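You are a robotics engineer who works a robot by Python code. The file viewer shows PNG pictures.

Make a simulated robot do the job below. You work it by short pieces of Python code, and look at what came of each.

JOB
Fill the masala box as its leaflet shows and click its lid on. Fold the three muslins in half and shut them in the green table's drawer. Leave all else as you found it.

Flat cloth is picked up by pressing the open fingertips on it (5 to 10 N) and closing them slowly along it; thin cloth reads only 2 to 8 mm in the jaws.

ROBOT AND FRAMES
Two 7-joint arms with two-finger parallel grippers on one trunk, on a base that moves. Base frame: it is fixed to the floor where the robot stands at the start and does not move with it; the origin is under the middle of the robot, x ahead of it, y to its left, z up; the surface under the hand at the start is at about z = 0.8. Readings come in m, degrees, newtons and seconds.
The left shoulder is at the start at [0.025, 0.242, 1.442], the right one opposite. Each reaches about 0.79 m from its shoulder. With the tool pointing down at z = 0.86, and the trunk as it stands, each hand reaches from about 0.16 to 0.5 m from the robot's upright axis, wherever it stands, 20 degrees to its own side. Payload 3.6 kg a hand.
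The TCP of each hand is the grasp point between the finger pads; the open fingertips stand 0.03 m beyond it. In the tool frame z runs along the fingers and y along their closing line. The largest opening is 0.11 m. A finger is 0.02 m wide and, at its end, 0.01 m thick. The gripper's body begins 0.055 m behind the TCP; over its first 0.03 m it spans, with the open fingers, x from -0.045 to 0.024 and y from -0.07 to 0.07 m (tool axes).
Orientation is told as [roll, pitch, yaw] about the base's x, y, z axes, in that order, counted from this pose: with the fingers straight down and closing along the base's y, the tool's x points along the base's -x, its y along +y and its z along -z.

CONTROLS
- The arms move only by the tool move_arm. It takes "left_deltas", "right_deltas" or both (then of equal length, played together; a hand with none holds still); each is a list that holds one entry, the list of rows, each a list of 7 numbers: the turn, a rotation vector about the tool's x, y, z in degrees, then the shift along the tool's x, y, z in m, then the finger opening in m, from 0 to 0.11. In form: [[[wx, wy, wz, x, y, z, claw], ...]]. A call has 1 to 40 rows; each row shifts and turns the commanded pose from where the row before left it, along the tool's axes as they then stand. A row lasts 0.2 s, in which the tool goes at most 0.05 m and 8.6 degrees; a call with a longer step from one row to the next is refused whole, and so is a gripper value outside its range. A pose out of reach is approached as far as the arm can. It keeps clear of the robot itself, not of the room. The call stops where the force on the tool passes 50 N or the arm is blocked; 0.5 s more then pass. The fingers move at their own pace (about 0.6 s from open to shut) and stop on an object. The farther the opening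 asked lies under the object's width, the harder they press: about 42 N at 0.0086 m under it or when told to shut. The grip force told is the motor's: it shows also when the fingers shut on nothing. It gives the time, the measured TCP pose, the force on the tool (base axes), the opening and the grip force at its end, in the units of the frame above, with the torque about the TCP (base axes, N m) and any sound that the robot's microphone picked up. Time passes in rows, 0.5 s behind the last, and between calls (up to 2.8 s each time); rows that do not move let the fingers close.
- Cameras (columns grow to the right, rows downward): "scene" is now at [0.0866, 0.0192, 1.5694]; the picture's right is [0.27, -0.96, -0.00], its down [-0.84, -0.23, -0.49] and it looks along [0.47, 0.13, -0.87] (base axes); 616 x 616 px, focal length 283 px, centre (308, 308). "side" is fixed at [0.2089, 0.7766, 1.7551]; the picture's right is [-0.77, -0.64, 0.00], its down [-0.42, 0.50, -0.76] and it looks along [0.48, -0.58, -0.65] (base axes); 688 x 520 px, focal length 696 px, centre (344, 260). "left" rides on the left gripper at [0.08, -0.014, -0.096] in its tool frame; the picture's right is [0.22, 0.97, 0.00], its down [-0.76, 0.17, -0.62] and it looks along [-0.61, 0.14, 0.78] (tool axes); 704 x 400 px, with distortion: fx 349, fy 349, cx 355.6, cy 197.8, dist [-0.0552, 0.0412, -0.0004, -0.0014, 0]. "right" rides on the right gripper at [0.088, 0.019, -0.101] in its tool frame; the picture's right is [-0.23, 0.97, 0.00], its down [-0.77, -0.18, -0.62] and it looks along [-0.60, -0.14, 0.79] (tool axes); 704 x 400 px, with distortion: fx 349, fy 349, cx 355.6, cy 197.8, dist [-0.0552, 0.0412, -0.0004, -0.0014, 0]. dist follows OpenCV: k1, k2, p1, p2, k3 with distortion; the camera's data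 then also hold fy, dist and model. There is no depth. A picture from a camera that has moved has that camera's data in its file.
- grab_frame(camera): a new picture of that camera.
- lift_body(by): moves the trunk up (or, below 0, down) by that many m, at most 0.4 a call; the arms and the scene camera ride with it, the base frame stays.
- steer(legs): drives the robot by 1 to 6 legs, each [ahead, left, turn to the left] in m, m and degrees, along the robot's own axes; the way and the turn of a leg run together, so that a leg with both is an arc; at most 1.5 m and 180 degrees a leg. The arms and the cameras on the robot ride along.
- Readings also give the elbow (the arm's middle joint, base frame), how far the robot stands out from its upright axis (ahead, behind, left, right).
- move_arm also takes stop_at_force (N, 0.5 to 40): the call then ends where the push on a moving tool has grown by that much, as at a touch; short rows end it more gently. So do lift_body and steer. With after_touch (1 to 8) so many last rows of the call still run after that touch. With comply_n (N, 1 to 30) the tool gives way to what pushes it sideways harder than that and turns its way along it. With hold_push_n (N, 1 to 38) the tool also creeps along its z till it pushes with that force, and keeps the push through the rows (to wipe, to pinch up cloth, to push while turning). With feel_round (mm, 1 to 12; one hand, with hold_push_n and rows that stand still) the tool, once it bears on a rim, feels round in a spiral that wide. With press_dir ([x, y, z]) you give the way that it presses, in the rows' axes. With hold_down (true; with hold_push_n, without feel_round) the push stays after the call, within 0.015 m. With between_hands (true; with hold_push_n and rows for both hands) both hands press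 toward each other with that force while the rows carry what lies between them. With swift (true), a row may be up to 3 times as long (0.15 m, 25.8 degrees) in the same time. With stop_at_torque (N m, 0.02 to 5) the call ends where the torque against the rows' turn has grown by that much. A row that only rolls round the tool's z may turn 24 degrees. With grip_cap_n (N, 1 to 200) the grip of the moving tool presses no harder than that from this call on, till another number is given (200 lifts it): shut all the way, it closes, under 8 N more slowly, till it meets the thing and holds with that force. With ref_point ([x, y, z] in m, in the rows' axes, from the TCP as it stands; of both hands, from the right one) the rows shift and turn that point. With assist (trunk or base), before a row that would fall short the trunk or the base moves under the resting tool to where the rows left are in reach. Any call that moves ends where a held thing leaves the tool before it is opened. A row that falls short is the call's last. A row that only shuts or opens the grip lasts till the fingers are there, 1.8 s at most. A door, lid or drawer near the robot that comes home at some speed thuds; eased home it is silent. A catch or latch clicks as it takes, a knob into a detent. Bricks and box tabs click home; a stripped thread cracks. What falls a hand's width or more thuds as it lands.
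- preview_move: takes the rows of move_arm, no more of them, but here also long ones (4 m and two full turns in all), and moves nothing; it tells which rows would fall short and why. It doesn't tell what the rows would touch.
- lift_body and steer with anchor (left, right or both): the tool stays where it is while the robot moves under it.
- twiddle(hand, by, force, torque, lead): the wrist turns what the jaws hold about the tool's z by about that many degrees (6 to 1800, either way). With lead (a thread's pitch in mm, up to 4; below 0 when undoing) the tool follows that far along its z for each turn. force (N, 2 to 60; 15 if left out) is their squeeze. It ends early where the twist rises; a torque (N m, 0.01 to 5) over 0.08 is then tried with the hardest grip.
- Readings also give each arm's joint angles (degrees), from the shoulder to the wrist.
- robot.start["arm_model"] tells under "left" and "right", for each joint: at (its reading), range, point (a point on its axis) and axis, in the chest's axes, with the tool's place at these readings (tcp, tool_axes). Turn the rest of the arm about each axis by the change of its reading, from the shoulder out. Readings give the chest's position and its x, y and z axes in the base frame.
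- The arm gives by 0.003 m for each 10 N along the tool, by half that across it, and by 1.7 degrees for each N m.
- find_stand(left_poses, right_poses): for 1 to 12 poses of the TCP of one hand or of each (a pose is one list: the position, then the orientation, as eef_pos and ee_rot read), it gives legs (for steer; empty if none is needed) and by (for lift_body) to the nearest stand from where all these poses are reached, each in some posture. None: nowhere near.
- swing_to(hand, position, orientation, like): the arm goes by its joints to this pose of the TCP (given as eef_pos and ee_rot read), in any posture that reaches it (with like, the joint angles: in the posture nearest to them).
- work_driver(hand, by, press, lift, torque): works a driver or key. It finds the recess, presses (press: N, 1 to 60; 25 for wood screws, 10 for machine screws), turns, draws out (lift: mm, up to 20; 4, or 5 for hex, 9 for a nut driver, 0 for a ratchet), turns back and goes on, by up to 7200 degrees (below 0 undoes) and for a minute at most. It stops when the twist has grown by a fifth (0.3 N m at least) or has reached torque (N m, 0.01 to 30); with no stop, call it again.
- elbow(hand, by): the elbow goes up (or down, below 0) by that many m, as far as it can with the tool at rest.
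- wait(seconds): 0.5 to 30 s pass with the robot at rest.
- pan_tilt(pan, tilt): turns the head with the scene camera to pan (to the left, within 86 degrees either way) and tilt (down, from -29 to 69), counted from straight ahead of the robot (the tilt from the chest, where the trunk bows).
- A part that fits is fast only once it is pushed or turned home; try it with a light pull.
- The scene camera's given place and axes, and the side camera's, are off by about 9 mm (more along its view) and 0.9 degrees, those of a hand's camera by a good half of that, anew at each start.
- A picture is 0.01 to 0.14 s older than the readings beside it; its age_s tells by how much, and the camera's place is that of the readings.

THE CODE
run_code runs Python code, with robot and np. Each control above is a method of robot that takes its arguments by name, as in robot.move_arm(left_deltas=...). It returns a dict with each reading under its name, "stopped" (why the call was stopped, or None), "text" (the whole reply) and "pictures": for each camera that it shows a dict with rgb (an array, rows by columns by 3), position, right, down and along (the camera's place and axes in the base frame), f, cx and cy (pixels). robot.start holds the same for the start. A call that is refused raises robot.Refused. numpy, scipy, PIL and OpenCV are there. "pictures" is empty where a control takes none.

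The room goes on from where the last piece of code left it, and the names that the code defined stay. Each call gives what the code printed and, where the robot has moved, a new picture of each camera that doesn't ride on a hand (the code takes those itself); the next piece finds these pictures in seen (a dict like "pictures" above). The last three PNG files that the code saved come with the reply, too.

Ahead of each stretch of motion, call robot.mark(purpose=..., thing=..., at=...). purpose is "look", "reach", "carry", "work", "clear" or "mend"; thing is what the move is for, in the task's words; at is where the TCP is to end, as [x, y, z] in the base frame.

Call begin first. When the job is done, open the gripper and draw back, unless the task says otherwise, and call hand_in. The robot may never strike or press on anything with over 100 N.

Request:
begin()

```text
The code runs in /workdir/runs/start0.
time: 0.0
left_eef_pos: [0.4085, 0.2104, 1.0446]
left_ee_rot: [0.0, 0.0, 0.2]
left_contact_force: [0.0, 0.0, 0.0]
left_ft_torque: [0.0, 0.0, 0.0]
left_finger_gap: 0.11
left_grasp_force: 0.0
left_joint angles: [15.4, -5.1, -0.8, 98.4, 55.7, -148.9, 61.1]
left_elbow: [0.1319, 0.213, 1.1491]
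right_eef_pos: [0.3932, -0.1284, 1.0079]
right_ee_rot: [0.1, -0.3, 0.0]
right_contact_force: [0.0, 0.0, 0.0]
right_ft_torque: [0.0, 0.0, 0.0]
right_finger_gap: 0.11
right_grasp_force: 0.0
right_joint angles: [73.3, 27.1, -112.6, 93.2, -130.0, 72.2, -125.6]
right_elbow: [0.298, -0.36, 1.344]
trunk travel left (down, up): [-0.555, 0.208]
robot x, y, heading: [0.0002, -0.0009, -0.1]
stands out: [0.47, 0.27, 0.3, 0.44]
chest position: [0.0055, 0.0002, 1.4419]
chest axes: [[0.9999, 0.0, -0.0142], [0.0, 1.0, 0.0], [0.0142, 0.0, 0.9999]]
head pan, tilt: [15.5, 60.6]
at 0 s; pictures: scene, side
```

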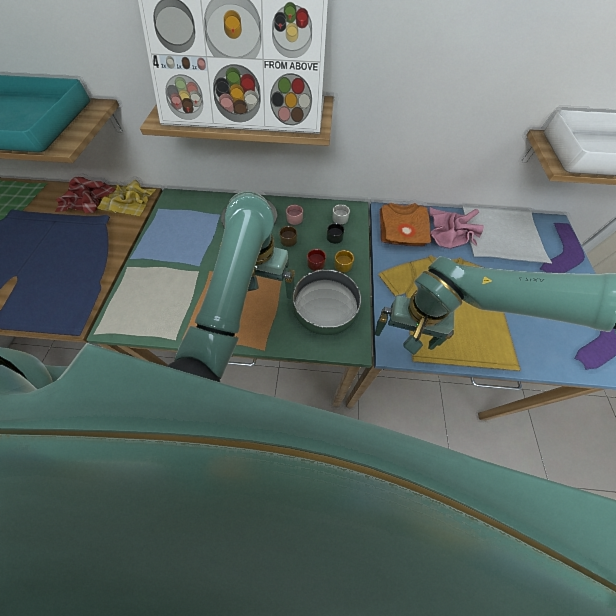

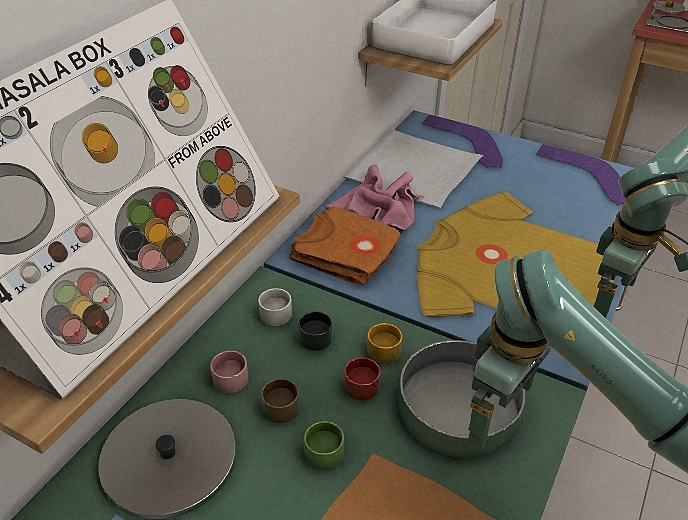

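```python
import numpy as np, cv2
from PIL import Image
print(robot.start.keys())
print(robot.start['text'])
print(robot.start['arm_model'])
P={}
for c in ['scene','side','left','right']:
    r=robot.grab_frame(camera=c)
    P[c]=r['pictures'][c]
    print(c,{k:v for k,v in P[c].items() if k!='rgb'})
def save(name,im,box=None,s=1):
    if box is not None: im=im[box[1]:box[3],box[0]:box[2]]
    if s!=1: im=cv2.resize(im,None,fx=s,fy=s,interpolation=cv2.INTER_CUBIC)
    Image.fromarray(im).save(name)
save('a.png',P['scene']['rgb'],(130,0,350,150),5)
save('b.png',P['left']['rgb'],None,1.5)
save('c.png',P['right']['rgb'],None,1.5)
```

```text
dict_keys(['stopped', 'text', 'time', 'left_eef_pos', 'left_ee_rot', 'left_contact_force', 'left_ft_torque', 'left_finger_gap', 'left_grasp_force', 'left_joint angles', 'left_elbow', 'right_eef_pos', 'right_ee_rot', 'right_contact_force', 'right_ft_torque', 'right_finger_gap', 'right_grasp_force', 'right_joint angles', 'right_elbow', 'trunk travel left (down, up)', 'robot x, y, heading', 'stands out', 'chest position', 'chest axes', 'head pan, tilt', 'pictures', 'arm_model'])
time: 0.0
left_eef_pos: [0.4085, 0.2104, 1.0446]
left_ee_rot: [0.0, 0.0, 0.2]
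left_contact_force: [0.0, 0.0, 0.0]
left_ft_torque: [0.0, 0.0, 0.0]
left_finger_gap: 0.11
left_grasp_force: 0.0
left_joint angles: [15.4, -5.1, -0.8, 98.4, 55.7, -148.9, 61.1]
left_elbow: [0.1319, 0.213, 1.1491]
right_eef_pos: [0.3932, -0.1284, 1.0079]
right_ee_rot: [0.1, -0.3, 0.0]
right_contact_force: [0.0, 0.0, 0.0]
right_ft_torque: [0.0, 0.0, 0.0]
right_finger_gap: 0.11
right_grasp_force: 0.0
right_joint angles: [73.3, 27.1, -112.6, 93.2, -130.0, 72.2, -125.6]
right_elbow: [0.298, -0.36, 1.344]
trunk travel left (down, up): [-0.555, 0.208]
robot x, y, heading: [0.0002, -0.0009, -0.1]
stands out: [0.47, 0.27, 0.3, 0.44]
chest position: [0.0055, 0.0002, 1.4419]
chest axes: [[0.9999, 0.0, -0.0142], [0.0, 1.0, 0.0], [0.0142, 0.0, 0.9999]]
head pan, tilt: [15.5, 60.6]
{'left': {'at': [15.43, -5.14, -0.83, 98.45, 55.66, -148.87, 61.13], 'range': [[-66.0, 170.0], [-23.0, 147.0], [-147.0, 147.0], [2.0, 144.0], [-164.0, 164.0], [-164.0, 164.0], [-172.0, 172.0]], 'point': [[0.0194, 0.1737, 0.0002], [0.0194, 0.2417, 0.0002], [0.0443, 0.2334, -0.0896], [0.1303, 0.2134, -0.2915], [0.2263, 0.2106, -0.2806], [0.4053, 0.2104, -0.2012], [0.4062, 0.2104, -0.2561]], 'axis': [[0.0, -1.0, 0.0], [0.9639, 0.0, 0.2664], [-0.2653, 0.0897, 0.96], [-0.0379, -0.9959, 0.0825], [-0.914, 0.0011, -0.4058], [-0.7645, -0.4209, 0.4882], [-0.0153, -0.0006, 0.9999]], 'slides': [False, False, False, False, False, False, False], 'tcp': [0.4082, 0.2105, -0.3911], 'tool_axes': [[-0.9999, -0.0034, -0.0153], [-0.0034, 1.0, 0.0006], [0.0153, 0.0006, -0.9999]]}, 'right': {'at': [73.3, 27.15, -112.61, 93.22, -129.95, 72.18, -125.59], 'range': [[-66.0, 170.0], [-23.0, 147.0], [-147.0, 147.0], [2.0, 144.0], [-164.0, 164.0], [-164.0, 164.0], [-172.0, 172.0]], 'point': [[0.0194, -0.1736, 0.0003], [0.0194, -0.2417, 0.0003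], [0.0992, -0.2844, -0.0236], [0.294, -0.3601, -0.0937], [0.3418, -0.2941, -0.1456], [0.3898, -0.1284, -0.2384], [0.3909, -0.1284, -0.2934]], 'axis': [[0.0, -1.0, 0.0], [-0.287, 0.0, -0.9579], [0.8524, -0.4563, -0.2553], [0.4329, 0.3421, 0.834], [0.2449, 0.8458, -0.474], [-0.6941, 0.5046, -0.5134], [0.0198, 0.0011, -0.9998]], 'slides': [False, False, False, False, False, False, False], 'tcp': [0.3935, -0.1282, -0.4284], 'tool_axes': [[-0.9998, 0.0001, -0.0198], [0.0, 1.0, 0.0011], [0.0198, 0.0011, -0.9998]]}}
scene {'position': array([0.0866, 0.0192, 1.5694]), 'right': array([ 2.665e-01, -9.638e-01, -1.000e-04]), 'down': array([-0.8398, -0.2322, -0.4907]), 'along': array([ 0.4729,  0.1309, -0.8713]), 'f': 282.6, 'cx': 308.0, 'cy': 308.0, 'age_s': 0.03}
side {'position': array([0.2089, 0.7766, 1.7551]), 'right': array([-0.7677, -0.6408,  0.    ]), 'down': array([-0.4192,  0.5023, -0.7563]), 'along': array([ 0.4846, -0.5806, -0.6543]), 'f': 696.2, 'cx': 344.0, 'cy': 260.0, 'age_s': 0.09}
left {'position': array([0.3285, 0.1969, 1.1406]), 'right': array([-0.2278,  0.9737,  0.0053]), 'down': array([0.7624, 0.175 , 0.623 ]), 'along': array([ 0.6057,  0.1459, -0.7822]), 'f': 349.0, 'cx': 355.6, 'cy': 197.8, 'fy': 349.0, 'dist': array([-0.0552,  0.0412, -0.0004, -0.0014,  0.    ]), 'model': 'radial', 'age_s': 0.035}
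right {'position': array([ 0.3056, -0.109 ,  1.1076]), 'right': array([0.2275, 0.9738, 0.0049]), 'down': array([ 0.7624, -0.1812,  0.6212]), 'along': array([ 0.6058, -0.1376, -0.7836]), 'f': 349.0, 'cx': 355.6, 'cy': 197.8, 'fy': 349.0, 'dist': array([-0.0552,  0.0412, -0.0004, -0.0014,  0.    ]), 'model': 'radial', 'age_s': 0.029}
at 0 s; pictures: a.png, b.png, c.png
```

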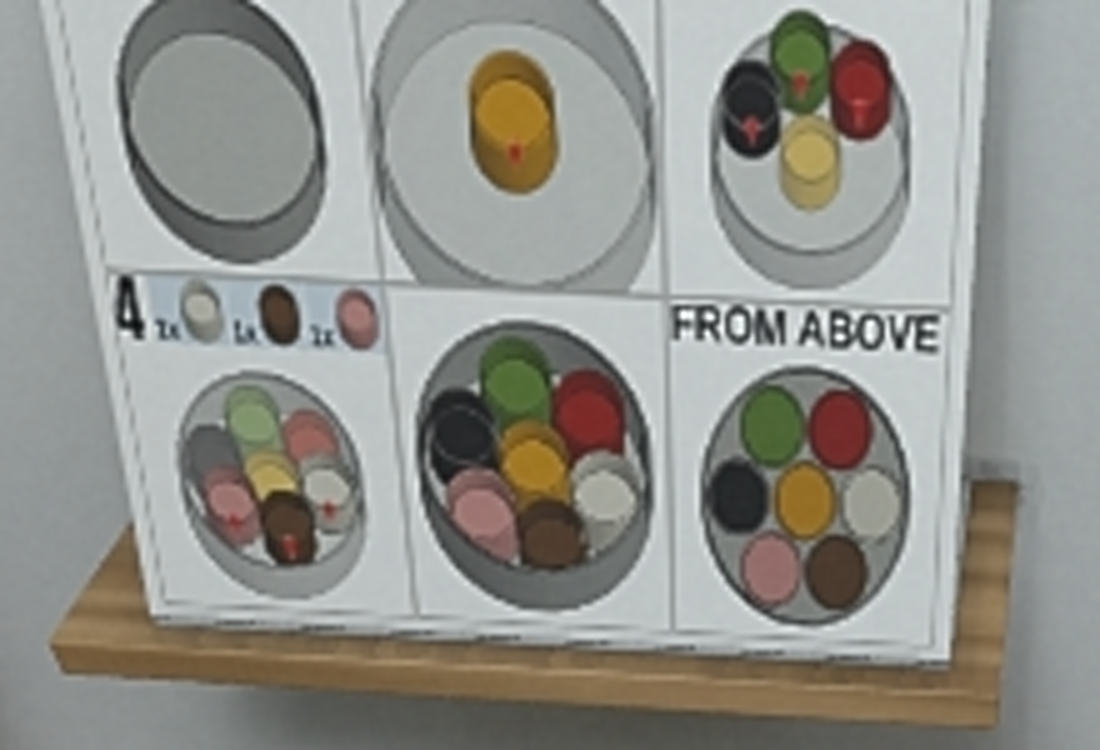

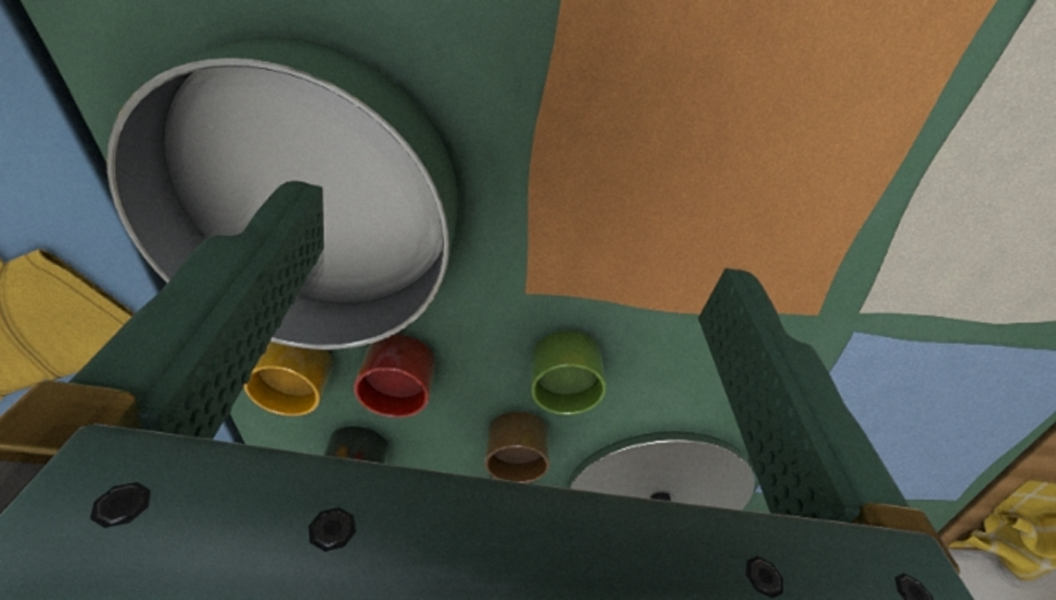

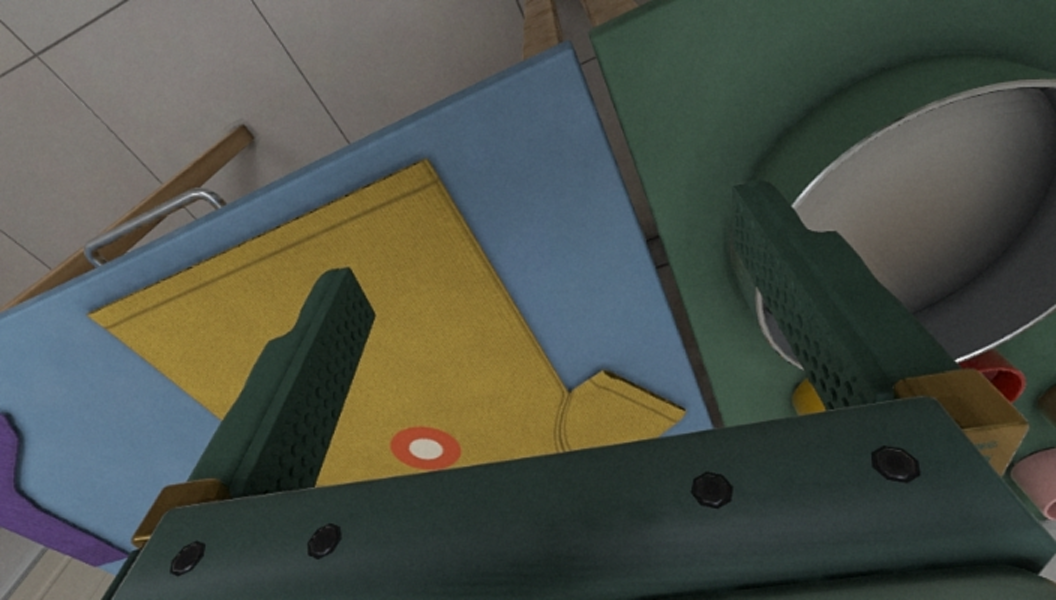

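```python
save('a.png',P['side']['rgb'],(0,0,300,400),3)
save('b.png',P['side']['rgb'],(80,260,560,520),3)
save('c.png',P['scene']['rgb'],(70,170,400,420),4)
```

```text
at 0 s; pictures: a.png, b.png, c.png
```

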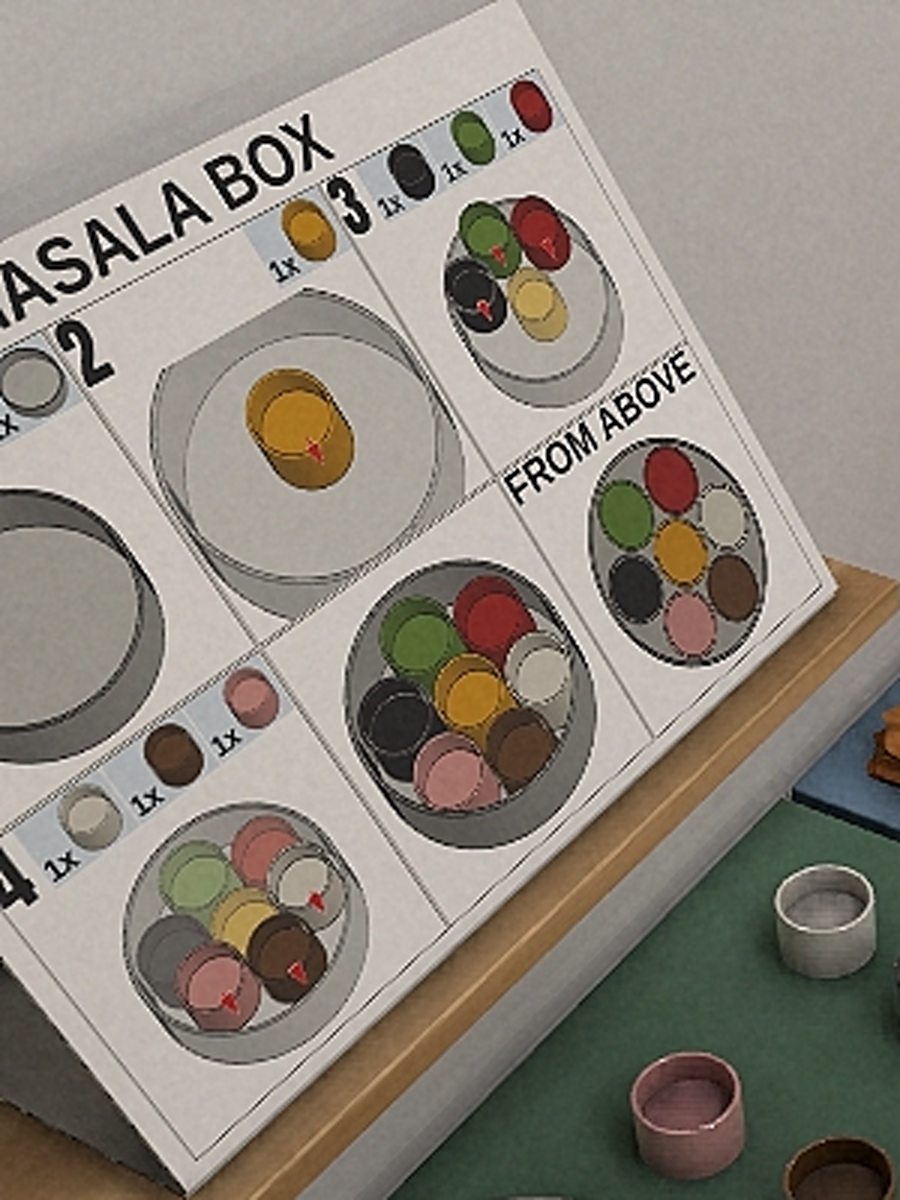

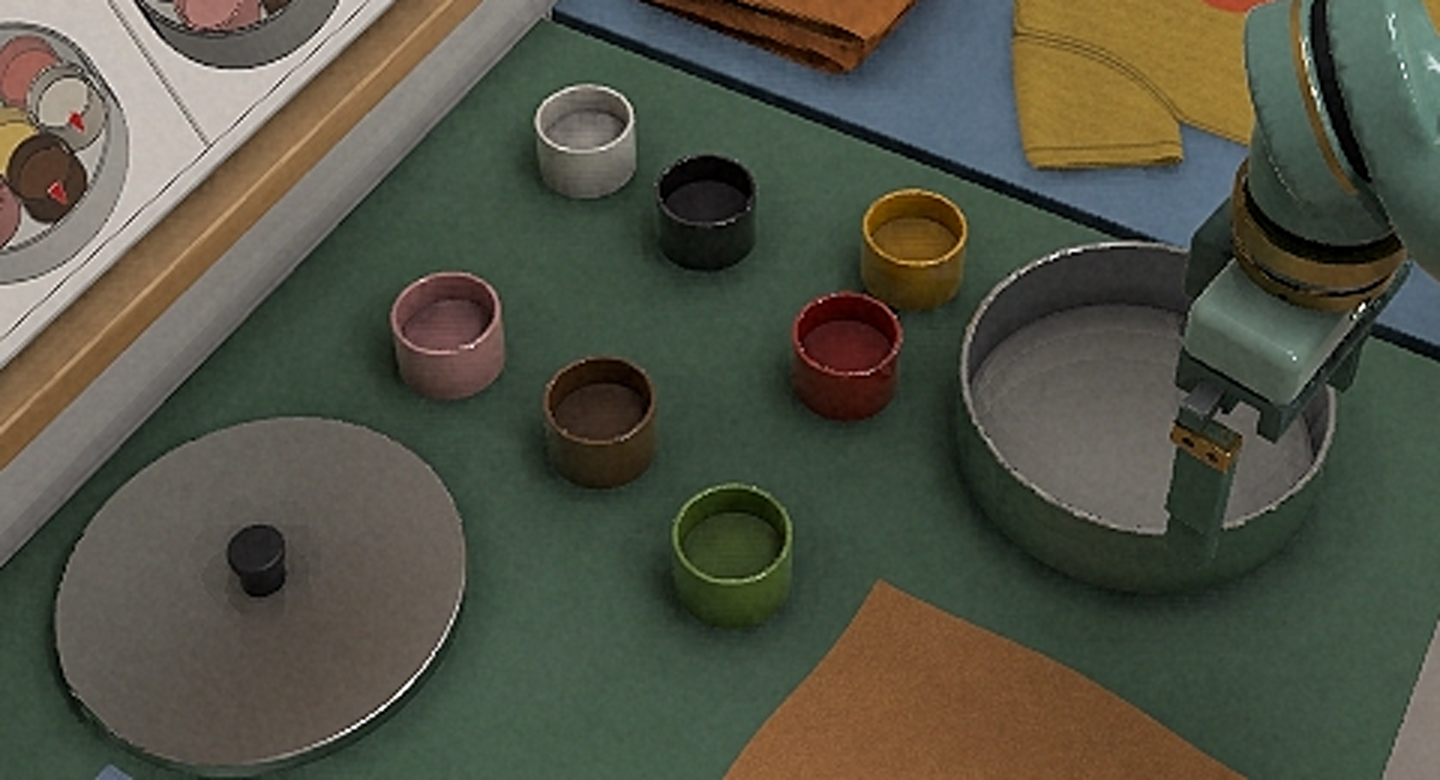

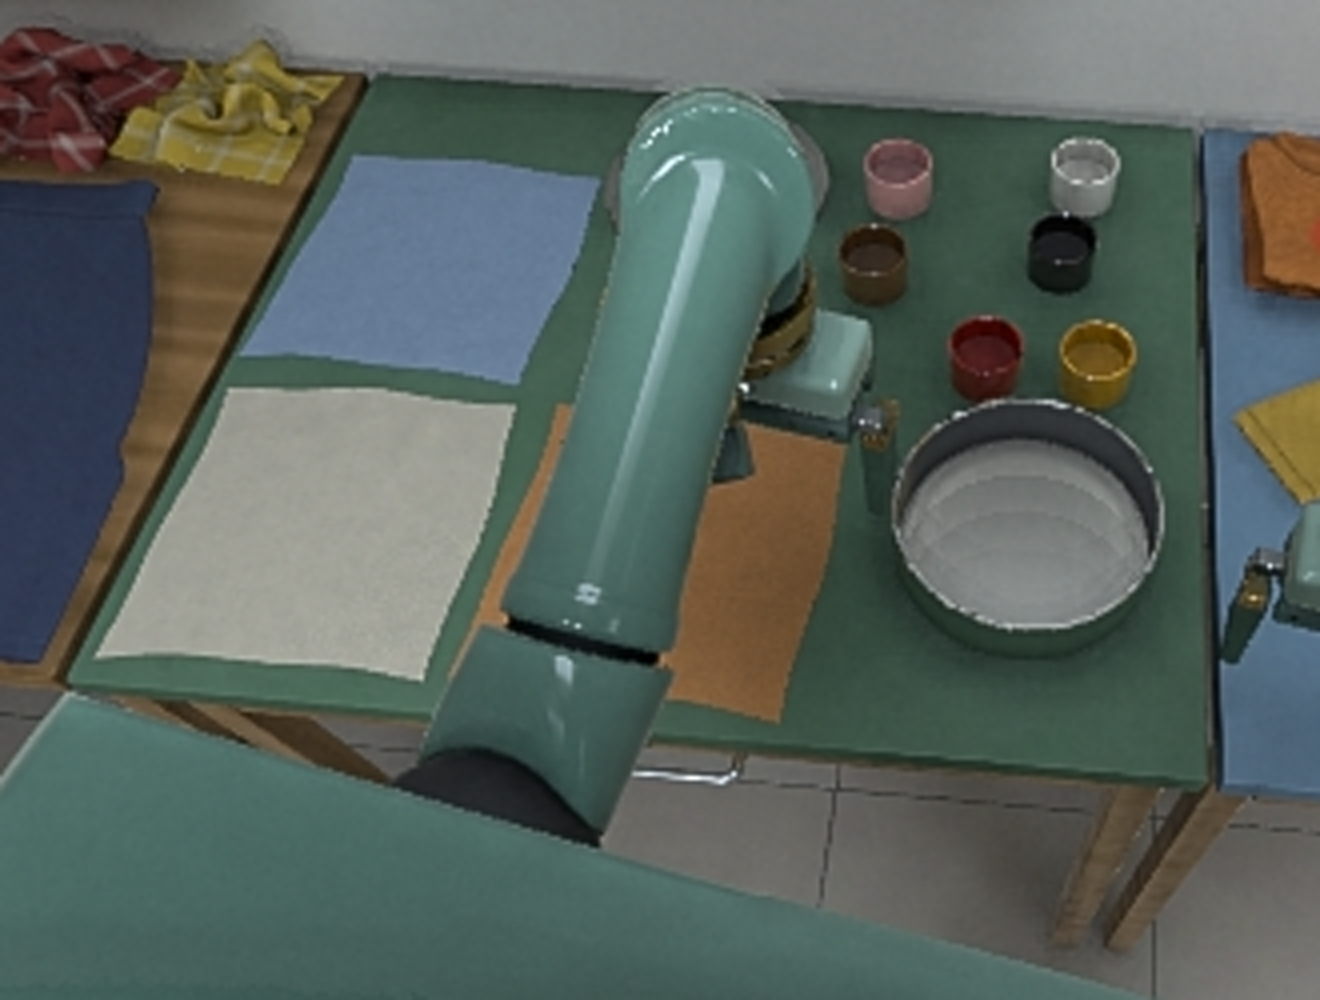

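```python
from scipy.spatial.transform import Rotation as Rot
from scipy.optimize import least_squares
np.set_printoptions(precision=4,suppress=True,linewidth=160)
def camR(p): 
    R=np.array([p['right'],p['down'],p['along']]).T
    u,s,vt=np.linalg.svd(R); return u@vt
def K_(p): return np.array([[p['f'],0,p['cx']],[0,p.get('fy',p['f']),p['cy']],[0,0,1.]])
def ray(p,uv):
    uv=np.array(uv,float).reshape(-1,1,2)
    d=p.get('dist',np.zeros(5))
    n=cv2.undistortPoints(uv,K_(p),np.array(d,float)).reshape(-1,2)
    v=np.c_[n,np.ones(len(n))]@camR(p).T
    v/=np.linalg.norm(v,axis=1)[:,None]
    return v if len(v)>1 else v[0]
def onz(p,uv,z):
    v=np.atleast_2d(ray(p,uv)); o=np.array(p['position'])
    q=o+v*((z-o[2])/v[:,2])[:,None]
    return q if len(q)>1 else q[0]
def proj(p,X):
    X=np.atleast_2d(np.array(X,float)); Xc=(X-p['position'])@camR(p)
    uv,_=cv2.projectPoints(Xc.reshape(-1,1,3),np.zeros(3),np.zeros(3),K_(p),np.array(p.get('dist',np.zeros(5)),float))
    uv=uv.reshape(-1,2)
    return uv if len(uv)>1 else uv[0]
def tri(obs):
    A=np.zeros((3,3));b=np.zeros(3)
    for p,uv in obs:
        v=ray(p,uv);M=np.eye(3)-np.outer(v,v);A+=M;b+=M@p['position']
    X=np.linalg.solve(A,b)
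    return X,[np.round(proj(p,X)-uv,1) for p,uv in obs]
sd=lambda x,y:(80+x/3,260+y/3)
sc=lambda x,y:(70+x/4,170+y/4)
lf=lambda x,y:(x/1.5,y/1.5)
obs={'white':[('side',sd(585,117)),('scene',sc(1085,162))],
'black':[('side',sd(706,190)),('scene',sc(1062,238))],
'yellow':[('side',sd(914,227)),('scene',sc(1098,348)),('left',lf(284,390))],
'red':[('side',sd(847,332)),('scene',sc(987,345)),('left',lf(393,392))],
'pink':[('side',sd(447,311)),('scene',sc(898,162))],
'brown':[('side',sd(600,399)),('scene',sc(874,250)),('left',lf(517,462))],
'green':[('side',sd(733,533)),('left',lf(568,390))],
'orange_c':[('side',sd(880,580)),('left',lf(527,293))],
'tablecorner':[('scene',sc(1207,785)),('right',lf(590,32))],
'tablecorner2':[('scene',sc(1197,130)),('side',sd(548,20))],
'whitecloth':[('scene',sc(515,405)),('left',lf(860,312))],
'bluecloth':[('scene',sc(519,383)),('left',lf(855,333))],
}
for k,o in obs.items():
    print(k,*tri([(P[c],uv) for c,uv in o]))
    for c,uv in o: print('    ',c,onz(P[c],uv,0.835 if k in('white','black','yellow','red','pink','brown','green') else 0.8))
```

```text
white [0.9275 0.1229 0.8248] [array([-0.2, -0.5]), array([-0.1,  0.2])]
     side [0.9185 0.1308 0.835 ]
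     scene [0.9172 0.1213 0.835 ]
black [0.8248 0.1222 0.8262] [array([-0.3, -0.8]), array([-0.2,  0.4])]
     side [0.8173 0.1295 0.835 ]
     scene [0.8181 0.1207 0.835 ]
yellow [0.7058 0.0672 0.8356] [array([-0.1, -3.1]), array([-0.7, -0.5]), array([ 1.4, -4.5])]
     side [0.7014 0.0727 0.835 ]
     scene [0.7048 0.0645 0.835 ]
     left [0.716  0.0647 0.835 ]
red [0.6852 0.1579 0.8361] [array([-0.4, -2.8]), array([-1. , -0.9]), array([-0. , -5.1])]
     side [0.6814 0.1616 0.835 ]
     scene [0.6833 0.1541 0.835 ]
     left [0.6966 0.1584 0.835 ]
pink [0.8761 0.2911 0.8271] [array([-0.5, -1.3]), array([-0.3,  0.6])]
     side [0.8676 0.2967 0.835 ]
     scene [0.8711 0.2881 0.835 ]
brown [0.7606 0.282  0.8369] [array([-0.2, -3.6]), array([-1.5, -0.8]), array([-0.8, -4.9])]
     side [0.7562 0.2862 0.835 ]
     scene [0.7602 0.2766 0.835 ]
     left [0.7754 0.2863 0.835 ]
green [0.6434 0.3054 0.8437] [array([-0.7, -3.4]), array([ 2.6, -3.4])]
     side [0.6425 0.3049 0.835 ]
     left [0.6597 0.3071 0.835 ]
orange_c [0.5846 0.2559 0.7996] [array([-1. , -2.8]), array([ 2.1, -3.1])]
     side [0.58   0.2593 0.8   ]
     left [0.5896 0.2544 0.8   ]
tablecorner [ 0.3775 -0.0901  0.7815] [array([0.1, 0.3]), array([0.7, 0.7])]
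     scene [ 0.3714 -0.0871  0.8   ]
     right [ 0.3729 -0.0917  0.8   ]
tablecorner2 [1.0596 0.0301 0.7726] [array([-0.4,  0.7]), array([-0.4, -1.3])]
     scene [1.0305 0.0289 0.8   ]
     side [1.0323 0.0533 0.8   ]
whitecloth [0.5196 0.5014 0.8399] [array([ 0. , -0.1]), array([ 0.1, -0.1])]
     scene [0.5431 0.5277 0.8   ]
     left [0.5452 0.5419 0.8   ]
bluecloth [0.535  0.5028 0.8478] [array([-0.1,  0.1]), array([-0.2,  0.3])]
     scene [0.5652 0.5349 0.8   ]
     left [0.5682 0.5526 0.8   ]
at 0 s; pictures: none, as the robot has not moved
```

```python
for n,uv in dict(tl_near=sc(70,685),tl_far=sc(375,72),tr_far=sc(1197,130),tr_near=sc(1207,778),
  w1=sc(95,657),w2=sc(425,680),w3=sc(515,405),w4=sc(228,388),
  b1=sc(242,355),b2=sc(519,383),b3=sc(600,180),b4=sc(353,156),o2=sc(780,722),o4=sc(557,405)).items():
    print(n,onz(P['scene'],uv,0.8))
for z in (0.7,0.73,0.76): print('handle',z,onz(P['scene'],sc(735,780),z))
for z in (0.85,0.86,0.87):
  print('box',z,[onz(P['scene'],sc(*uv),z) for uv in [(893,510),(1164,510),(1030,400),(1028,630)]])
print('lid',[onz(P['side'],sd(*uv),0.815) for uv in [(57,620),(465,560),(300,417),(215,763)]],onz(P['side'],sd(257,545),0.84))
def fs(**k):
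    try:
        r=robot.find_stand(**k); print(r['text'] if r else r)
    except Exception as e: print('ERR',e)
fs(left_poses=[[0.92,0.125,0.86,0,0,10]])
fs(left_poses=[[0.92,0.125,0.86,0,0,10],[0.55,0.07,0.86,0,0,10]])
fs(right_poses=[[0.92,0.125,0.86,0,0,10],[0.55,0.07,0.86,0,0,10]])
fs(left_poses=[[0.70,0.07,0.86,0,0,10],[0.55,0.07,0.86,0,0,10]])
fs(left_poses=[[0.92,0.125,0.86,0,-30,10],[0.55,0.07,0.86,0,-30,10]])
fs(left_poses=[[0.92,0.125,0.86,0,30,10],[0.55,0.07,0.86,0,30,10]])
```

```text
tl_near [0.2242 0.7278 0.8   ]
tl_far [0.8915 0.8566 0.8   ]
tr_far [1.0305 0.0289 0.8   ]
tr_near [ 0.3764 -0.0863  0.8   ]
w1 [0.2484 0.7242 0.8   ]
w2 [0.2971 0.479  0.8   ]
w3 [0.5431 0.5277 0.8   ]
w4 [0.4944 0.7711 0.8   ]
b1 [0.5291 0.7798 0.8   ]
b2 [0.5652 0.5349 0.8   ]
b3 [0.8088 0.5692 0.8   ]
b4 [0.7752 0.8146 0.8   ]
o2 [0.3358 0.2167 0.8   ]
o4 [0.5525 0.4936 0.8   ]
handle 0.7 [0.3127 0.2603 0.7   ]
handle 0.73 [0.3049 0.252  0.73  ]
handle 0.76 [0.2971 0.2437 0.76  ]
box 0.85 [array([0.5   , 0.1793, 0.85  ]), array([ 0.5539, -0.0156,  0.85  ]), array([0.6264, 0.1046, 0.85  ]), array([0.4306, 0.059 , 0.85  ])]
box 0.86 [array([0.4942, 0.177 , 0.86  ]), array([ 0.5474, -0.0151,  0.86  ]), array([0.6189, 0.1034, 0.86  ]), array([0.4259, 0.0584, 0.86  ])]
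box 0.87 [array([0.4885, 0.1748, 0.87  ]), array([ 0.5409, -0.0146,  0.87  ]), array([0.6114, 0.1022, 0.87  ]), array([0.4211, 0.0579, 0.87  ])]
lid [array([0.8832, 0.5562, 0.815 ]), array([0.749 , 0.3975, 0.815 ]), array([0.8881, 0.3921, 0.815 ]), array([0.758 , 0.5543, 0.815 ])] [0.8234 0.4699 0.84  ]
legs: [[0.15, 0.075, 0.0], [0.0, 0.0, -60.0]]
by: -0.4
legs: [[0.15, 0.225, 0.0], [0.0, 0.0, -60.0]]
by: -0.3
legs: [[0.15, 0.3, 0.0], [0.0, 0.0, 60.0]]
by: -0.3
legs: [[0.075, -0.075, 0.0]]
by: -0.5
legs: [[0.15, 0.075, 0.0], [0.0, 0.0, -60.0]]
by: -0.2
legs: None
by: None
at 0 s; pictures: scene, side
```

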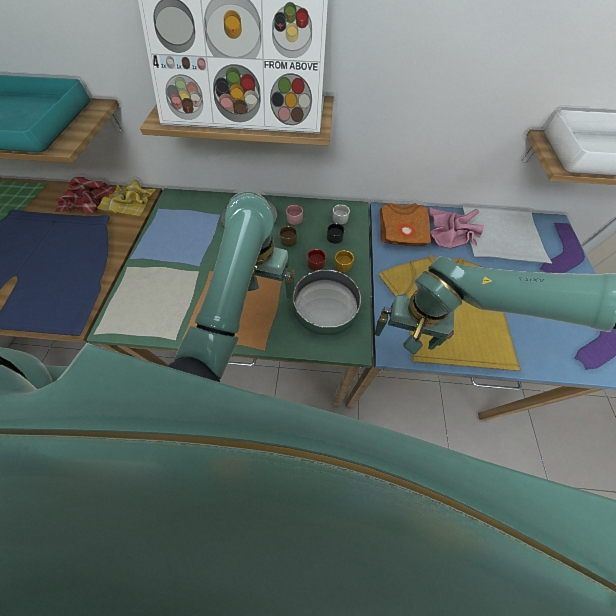

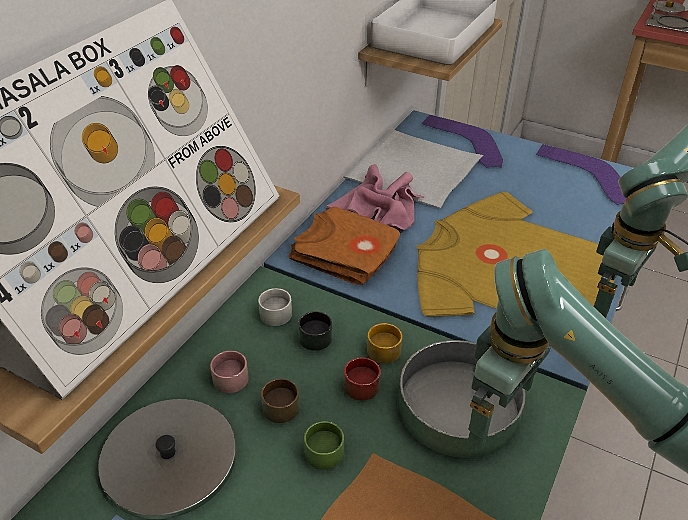

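```python
save('a.png',P['scene']['rgb'],(130,80,350,200),6)
save('b.png',P['side']['rgb'],(200,150,340,290),6)
save('c.png',P['side']['rgb'],(0,330,140,470),6)
```

```text
at 0 s; pictures: a.png, b.png, c.png
```

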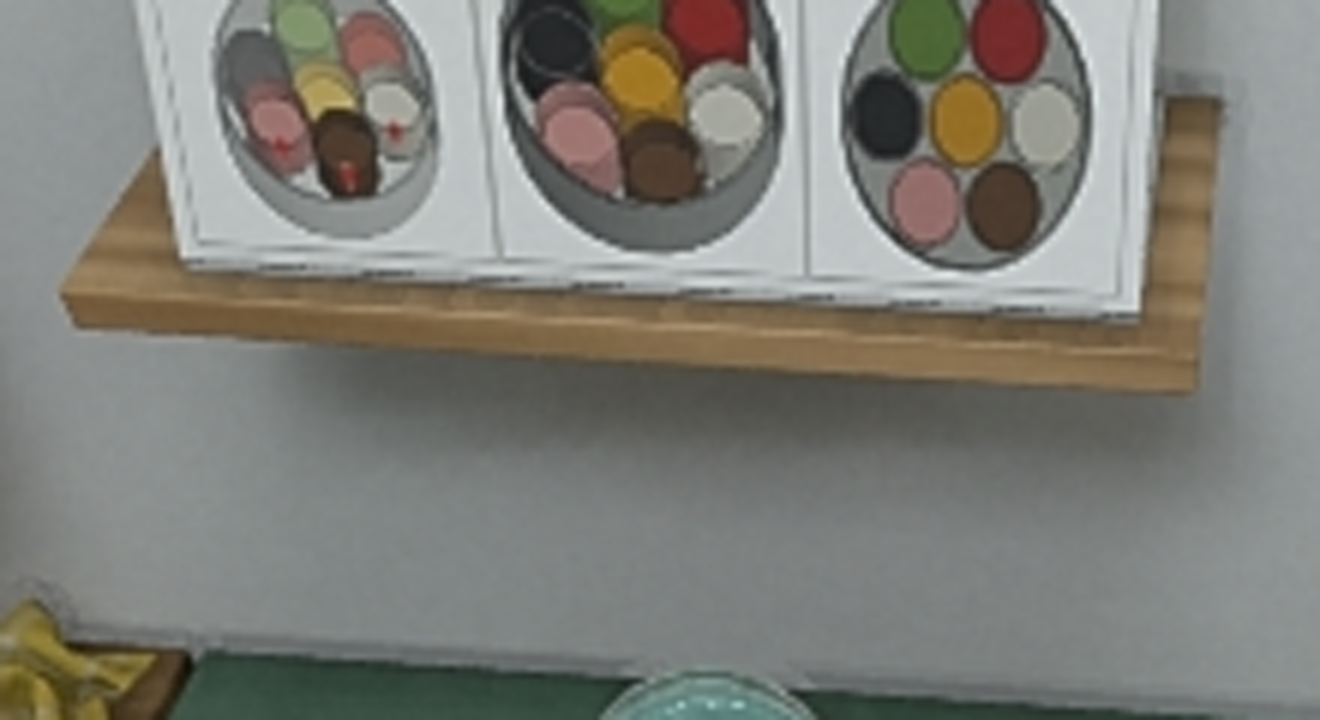

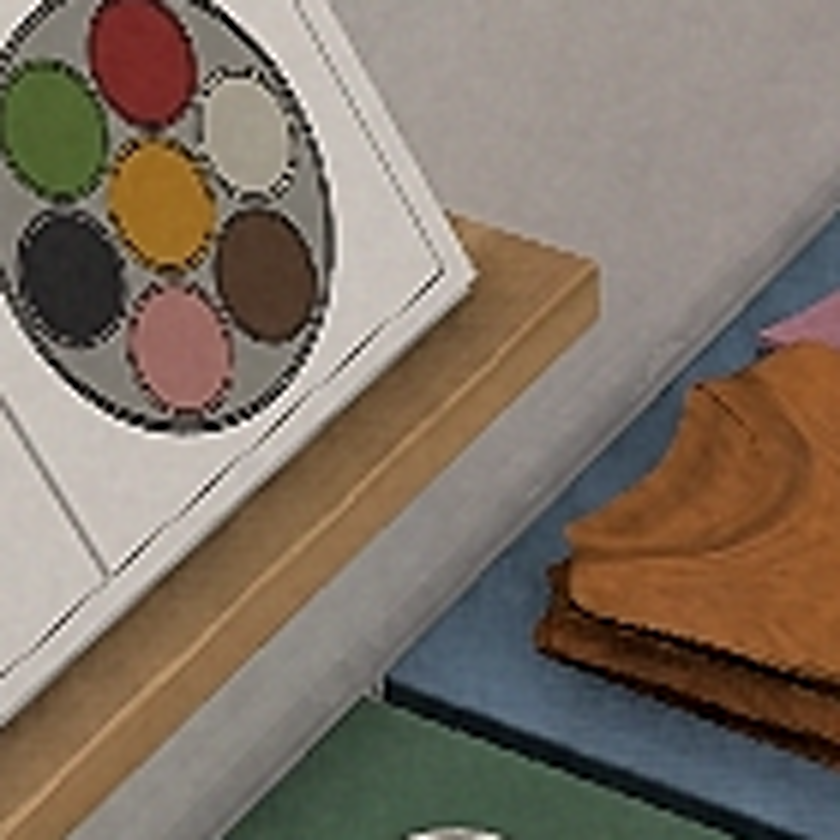

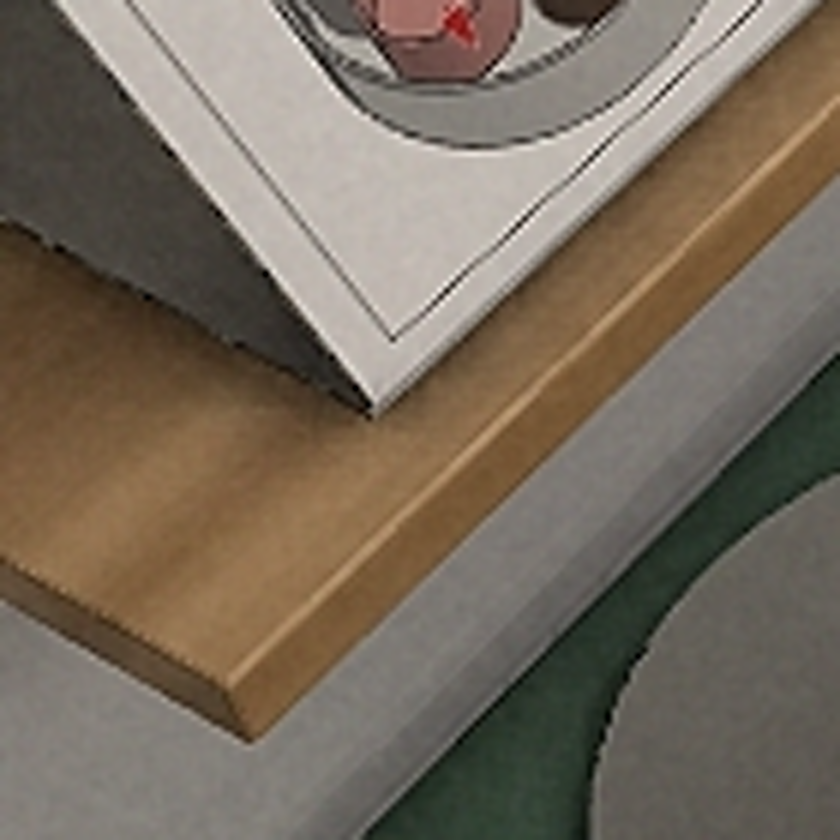

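```python
a=lambda x,y:(130+x/6,80+y/6); b=lambda x,y:(200+x/6,150+y/6); c=lambda x,y:(x/6,330+y/6)
TH=np.radians(10.6); U=np.array([np.cos(TH),np.sin(TH),0]); V=np.array([-np.sin(TH),np.cos(TH),0]); Z=np.array([0,0,1.])
O=np.array([0.376,-0.086,0])
def totab(X): X=np.array(X)-O; return np.stack([X@U,X@V,X@Z],-1)
def fromtab(u,v,z): return O+u*U+v*V+z*Z
for n,(s1,s2) in dict(shR=(a(1198,357),b(598,265)),shRb=(a(1195,392),b(598,312)),shL=(a(60,292),c(228,690)),shLb=(a(75,327),c(252,742))).items():
    X,e=tri([(P['scene'],s1),(P['side'],s2)]);print(n,X,totab(X),e)
print(totab(np.array([[0,0,0],[.92,.125,.83],[.82,.125,.83],[.705,.066,.83],[.685,.158,.83],[.872,.292,.83],[.76,.282,.83],[.645,.305,.83],[.522,.081,.86],[.82,.472,.83],[.305,.252,.73]])))
for x in (0.55,0.6,0.65,0.7,0.75,0.8,0.85,0.9):
    print(x); fs(left_poses=[[x,0.24,0.86,0,0,0]])
def R_of(rpy): return Rot.from_euler('xyz',rpy,degrees=True).as_matrix()@np.diag([-1.,1,-1])
def rpy_of(R): return Rot.from_matrix(R@np.diag([-1.,1,-1])).as_euler('xyz',degrees=True)
for d in (0.1,0.2,0.3,0.4):
    r=robot.preview_move(left_deltas=[[[0,0,0,-d,0,0.18,0.11]]]);print(d,r['text'])
```

```text
shR [0.8092 0.1619 1.1469] [0.4714 0.164  1.1469] [array([-0.3,  0.7]), array([-0.2, -1.1])]
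shRb [0.8097 0.1621 1.1318] [0.472  0.1641 1.1318] [array([-0.2,  0.5]), array([-0.2, -0.8])]
shL [0.7183 0.6575 1.1478] [0.4732 0.6679 1.1478] [array([-0.4,  1.5]), array([-1.2, -3.5])]
shLb [0.7176 0.658  1.1332] [0.4726 0.6684 1.1332] [array([-0.4,  1.4]), array([-1.2, -3.3])]
[[-0.3538  0.1537  0.    ]
 [ 0.5735  0.1073  0.83  ]
 [ 0.4752  0.1257  0.83  ]
 [ 0.3513  0.0889  0.83  ]
 [ 0.3486  0.183   0.83  ]
 [ 0.5571  0.2803  0.83  ]
 [ 0.4451  0.2911  0.83  ]
 [ 0.3363  0.3348  0.83  ]
 [ 0.1742  0.1373  0.86  ]
 [ 0.5391  0.4668  0.83  ]
 [-0.0076  0.3453  0.73  ]]
0.55
legs: []
by: -0.3
0.6
legs: []
by: -0.4
0.65
legs: [[0.075, 0.0, 0.0]]
by: -0.4
0.7
legs: [[0.15, 0.075, 0.0]]
by: -0.3
0.75
legs: [[0.15, 0.075, 0.0], [0.0, 0.0, -15.0]]
by: -0.3
0.8
legs: [[0.15, 0.075, 0.0], [0.0, 0.0, -30.0]]
by: -0.3
0.85
legs: [[0.15, 0.075, 0.0], [0.0, 0.0, -60.0]]
by: -0.3
0.9
legs: [[0.15, 0.075, 0.0], [0.0, 0.0, -60.0]]
by: -0.4
0.1 left hand would fall short: row 1 (row 1: the arm is stretched; short by 0.018 m and 0.0 degrees; the last pose is in reach with the trunk moved by -0.1 m; with assist the robot looks for a place from which the rows are in reach)
0.2 left hand would fall short: row 1 (row 1: the arm is stretched; short by 0.099 m and 0.0 degrees; the last pose is in reach with the trunk moved by -0.25 m; with assist the robot looks for a place from which the rows are in reach)
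0.3 left hand would fall short: row 1 (row 1: the arm is stretched; short by 0.183 m and 0.0 degrees; the last pose is in reach with the trunk moved by -0.35 m; with assist the robot looks for a place from which the rows are in reach)
0.4 left hand would fall short: row 1 (row 1: the arm is stretched; short by 0.273 m and 0.0 degrees; no clear posture reaches the last pose from here; it does with the base 0.2 m ahead and 0.0 to the left and the trunk moved by -0.3; with assist the robot looks for a place from which the rows are in reach)
at 0 s; pictures: scene, side
```

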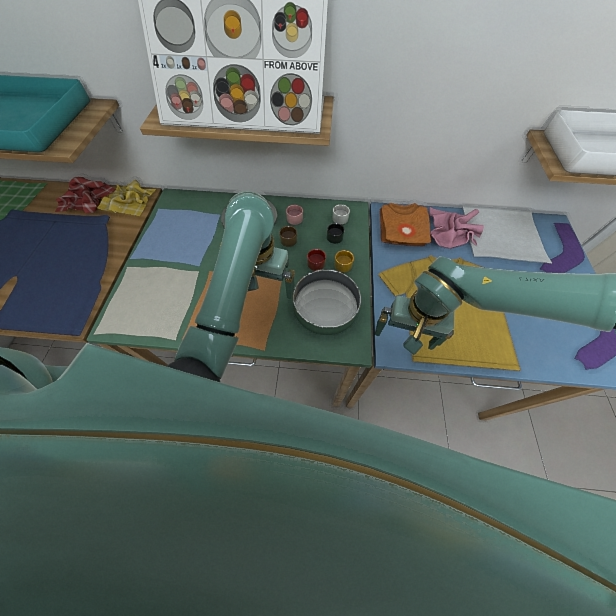

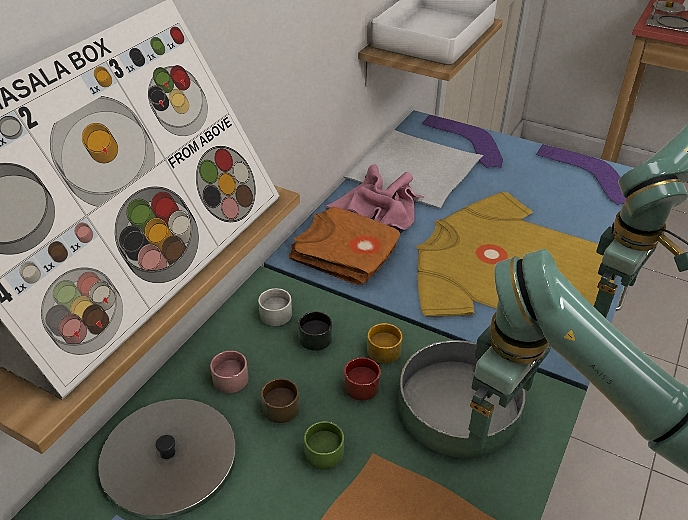

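```python
import re
for zt in (0.86,0.95):
  for x in np.arange(0.56,0.80,0.02):
    r=robot.preview_move(left_deltas=[[[0,0,0,-(x-0.4085),0.03,1.0446-zt,0.11]]])
    t=r['text']; print(zt,round(x,2),t[t.find('degrees;')+9:t.find('; with assist')])
print(r.keys())
cups0={'yellow':[.705,.066],'black':[.82,.125],'green':[.645,.305],'red':[.685,.158],'white':[.92,.125],'brown':[.76,.282],'pink':[.872,.292]}
for yaw in (10,-20,-50):
    fs(left_poses=[[*v,0.86,0,0,yaw] for v in cups0.values()]+[[.52,.08,.9,0,0,yaw],[.82,.472,.84,0,0,yaw]])
for yaw in (10,40,70):
    fs(right_poses=[[*v,0.86,0,0,yaw] for v in cups0.values()]+[[.52,.08,.9,0,0,yaw],[.82,.472,.84,0,0,yaw]])
```

```text
0.86 0.56 the last pose is in reach with the trunk moved by -0.2 m
0.86 0.58 the last pose is in reach with the trunk moved by -0.2 m
0.86 0.6 the last pose is in reach with the trunk moved by -0.25 m
0.86 0.62 the last pose is in reach with the trunk moved by -0.3 m
0.86 0.64 the last pose is in reach with the trunk moved by -0.3 m
0.86 0.66 the last pose is in reach with the trunk moved by -0.35 m
0.86 0.68 the last pose is in reach with the trunk moved by -0.4 m
0.86 0.7 the last pose is in reach with the trunk moved by -0.45 m
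0.86 0.72 the last pose is in reach with the trunk moved by -0.5 m
0.86 0.74 the last pose is in reach with the trunk moved by -0.45 m
0.86 0.76 the last pose is in reach with the trunk moved by -0.5 m
0.86 0.78 the last pose is in reach with the trunk moved by -0.55 m
0.95 0.56 the last pose is in reach with the trunk moved by -0.15 m
0.95 0.58 the last pose is in reach with the trunk moved by -0.15 m
0.95 0.6 the last pose is in reach with the trunk moved by -0.2 m
0.95 0.62 the last pose is in reach with the trunk moved by -0.25 m
0.95 0.64 the last pose is in reach with the trunk moved by -0.3 m
0.95 0.66 the last pose is in reach with the trunk moved by -0.35 m
0.95 0.68 the last pose is in reach with the trunk moved by -0.3 m
0.95 0.7 the last pose is in reach with the trunk moved by -0.35 m
0.95 0.72 the last pose is in reach with the trunk moved by -0.4 m
0.95 0.74 the last pose is in reach with the trunk moved by -0.5 m
0.95 0.76 no clear posture reaches the last pose from here; it does with the base 0.2 m ahead and 0.0 to the left and the trunk moved by -0.15
0.95 0.78 no clear posture reaches the last pose from here; it does with the base 0.2 m ahead and 0.0 to the left and the trunk moved by -0.15
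dict_keys(['stopped', 'text', 'left hand would fall short', 'pictures'])
legs: [[0.15, 0.3, 0.0], [0.0, 0.0, -60.0]]
by: -0.3
legs: [[0.15, 0.3, 0.0], [0.0, 0.0, -60.0]]
by: -0.3
legs: [[0.15, 0.3, 0.0], [0.0, 0.0, -60.0]]
by: -0.3
legs: [[0.15, 0.375, 0.0], [0.0, 0.0, 60.0]]
by: -0.3
legs: [[0.15, 0.375, 0.0], [0.0, 0.0, 60.0]]
by: -0.3
legs: [[0.15, 0.375, 0.0], [0.0, 0.0, 60.0]]
by: -0.3
at 0 s; pictures: scene, side
```

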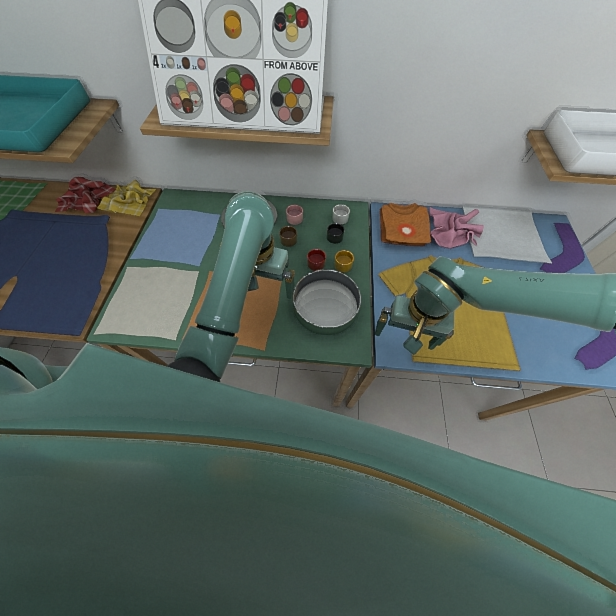

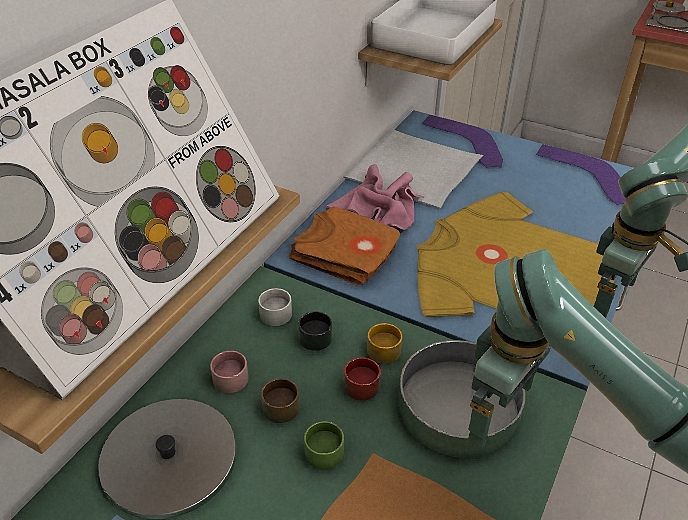

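```python
import time
def fs2(**k):
    r=robot.find_stand(**k)
    L=r['legs']
    if L is None: return None
    p=np.zeros(3);h=0
    for a_,l_,t_ in L:
        p+=np.array([a_*np.cos(np.radians(h))-l_*np.sin(np.radians(h)),a_*np.sin(np.radians(h))+l_*np.cos(np.radians(h)),0]);h+=t_
    return L,r['by'],totab(p)[:2],round(h-10.6,1)
t0=time.time()
for u in (0.4,0.5,0.55):
  for v in (-0.4,0.15,0.4,0.6):
    pl=fromtab(u,v+0.15,0.86);pr=fromtab(u,v-0.15,0.86)
    print(u,v,fs2(left_poses=[[*pl,0,0,10]],right_poses=[[*pr,0,0,10]]),round(time.time()-t0))
print(fs2(left_poses=[[-1.2,0.3,0.86,0,0,180]]))
print(fs2(left_poses=[[0.0,1.2,1.0,0,0,90]]))
print(fs2(left_poses=[[1.0,-0.1,0.86,0,0,10]]))
```

```text
0.4 -0.4 ([[0.3, -0.45, 0.0]], -0.3, array([-0.1417, -0.3438]), -10.6) 0
0.4 0.15 ([[0.15, 0.15, 0.0]], -0.3, array([-0.1787,  0.2735]), -10.6) 1
0.4 0.4 ([[0.15, 0.375, 0.0]], -0.3, array([-0.1373,  0.4947]), -10.6) 1
0.4 0.6 ([[0.15, 0.375, 0.0], [0.0, 0.0, 15.0]], -0.3, array([-0.1373,  0.4947]), 4.4) 2
0.5 -0.4 None 2
0.5 0.15 None 3
0.5 0.4 None 3
0.5 0.6 None 3
0.55 -0.4 None 4
0.55 0.15 None 4
0.55 0.4 None 5
0.55 0.6 None 5
([[-0.825, 0.0, 0.0]], -0.2, array([-1.1647,  0.3055]), -10.6)
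([[0.0, 0.525, 0.0]], -0.1, array([-0.2572,  0.6697]), -10.6)
([[0.3, -0.45, 0.0], [0.0, 0.0, -30.0]], -0.3, array([-0.1417, -0.3438]), -40.6)
at 0 s; pictures: scene, side
```

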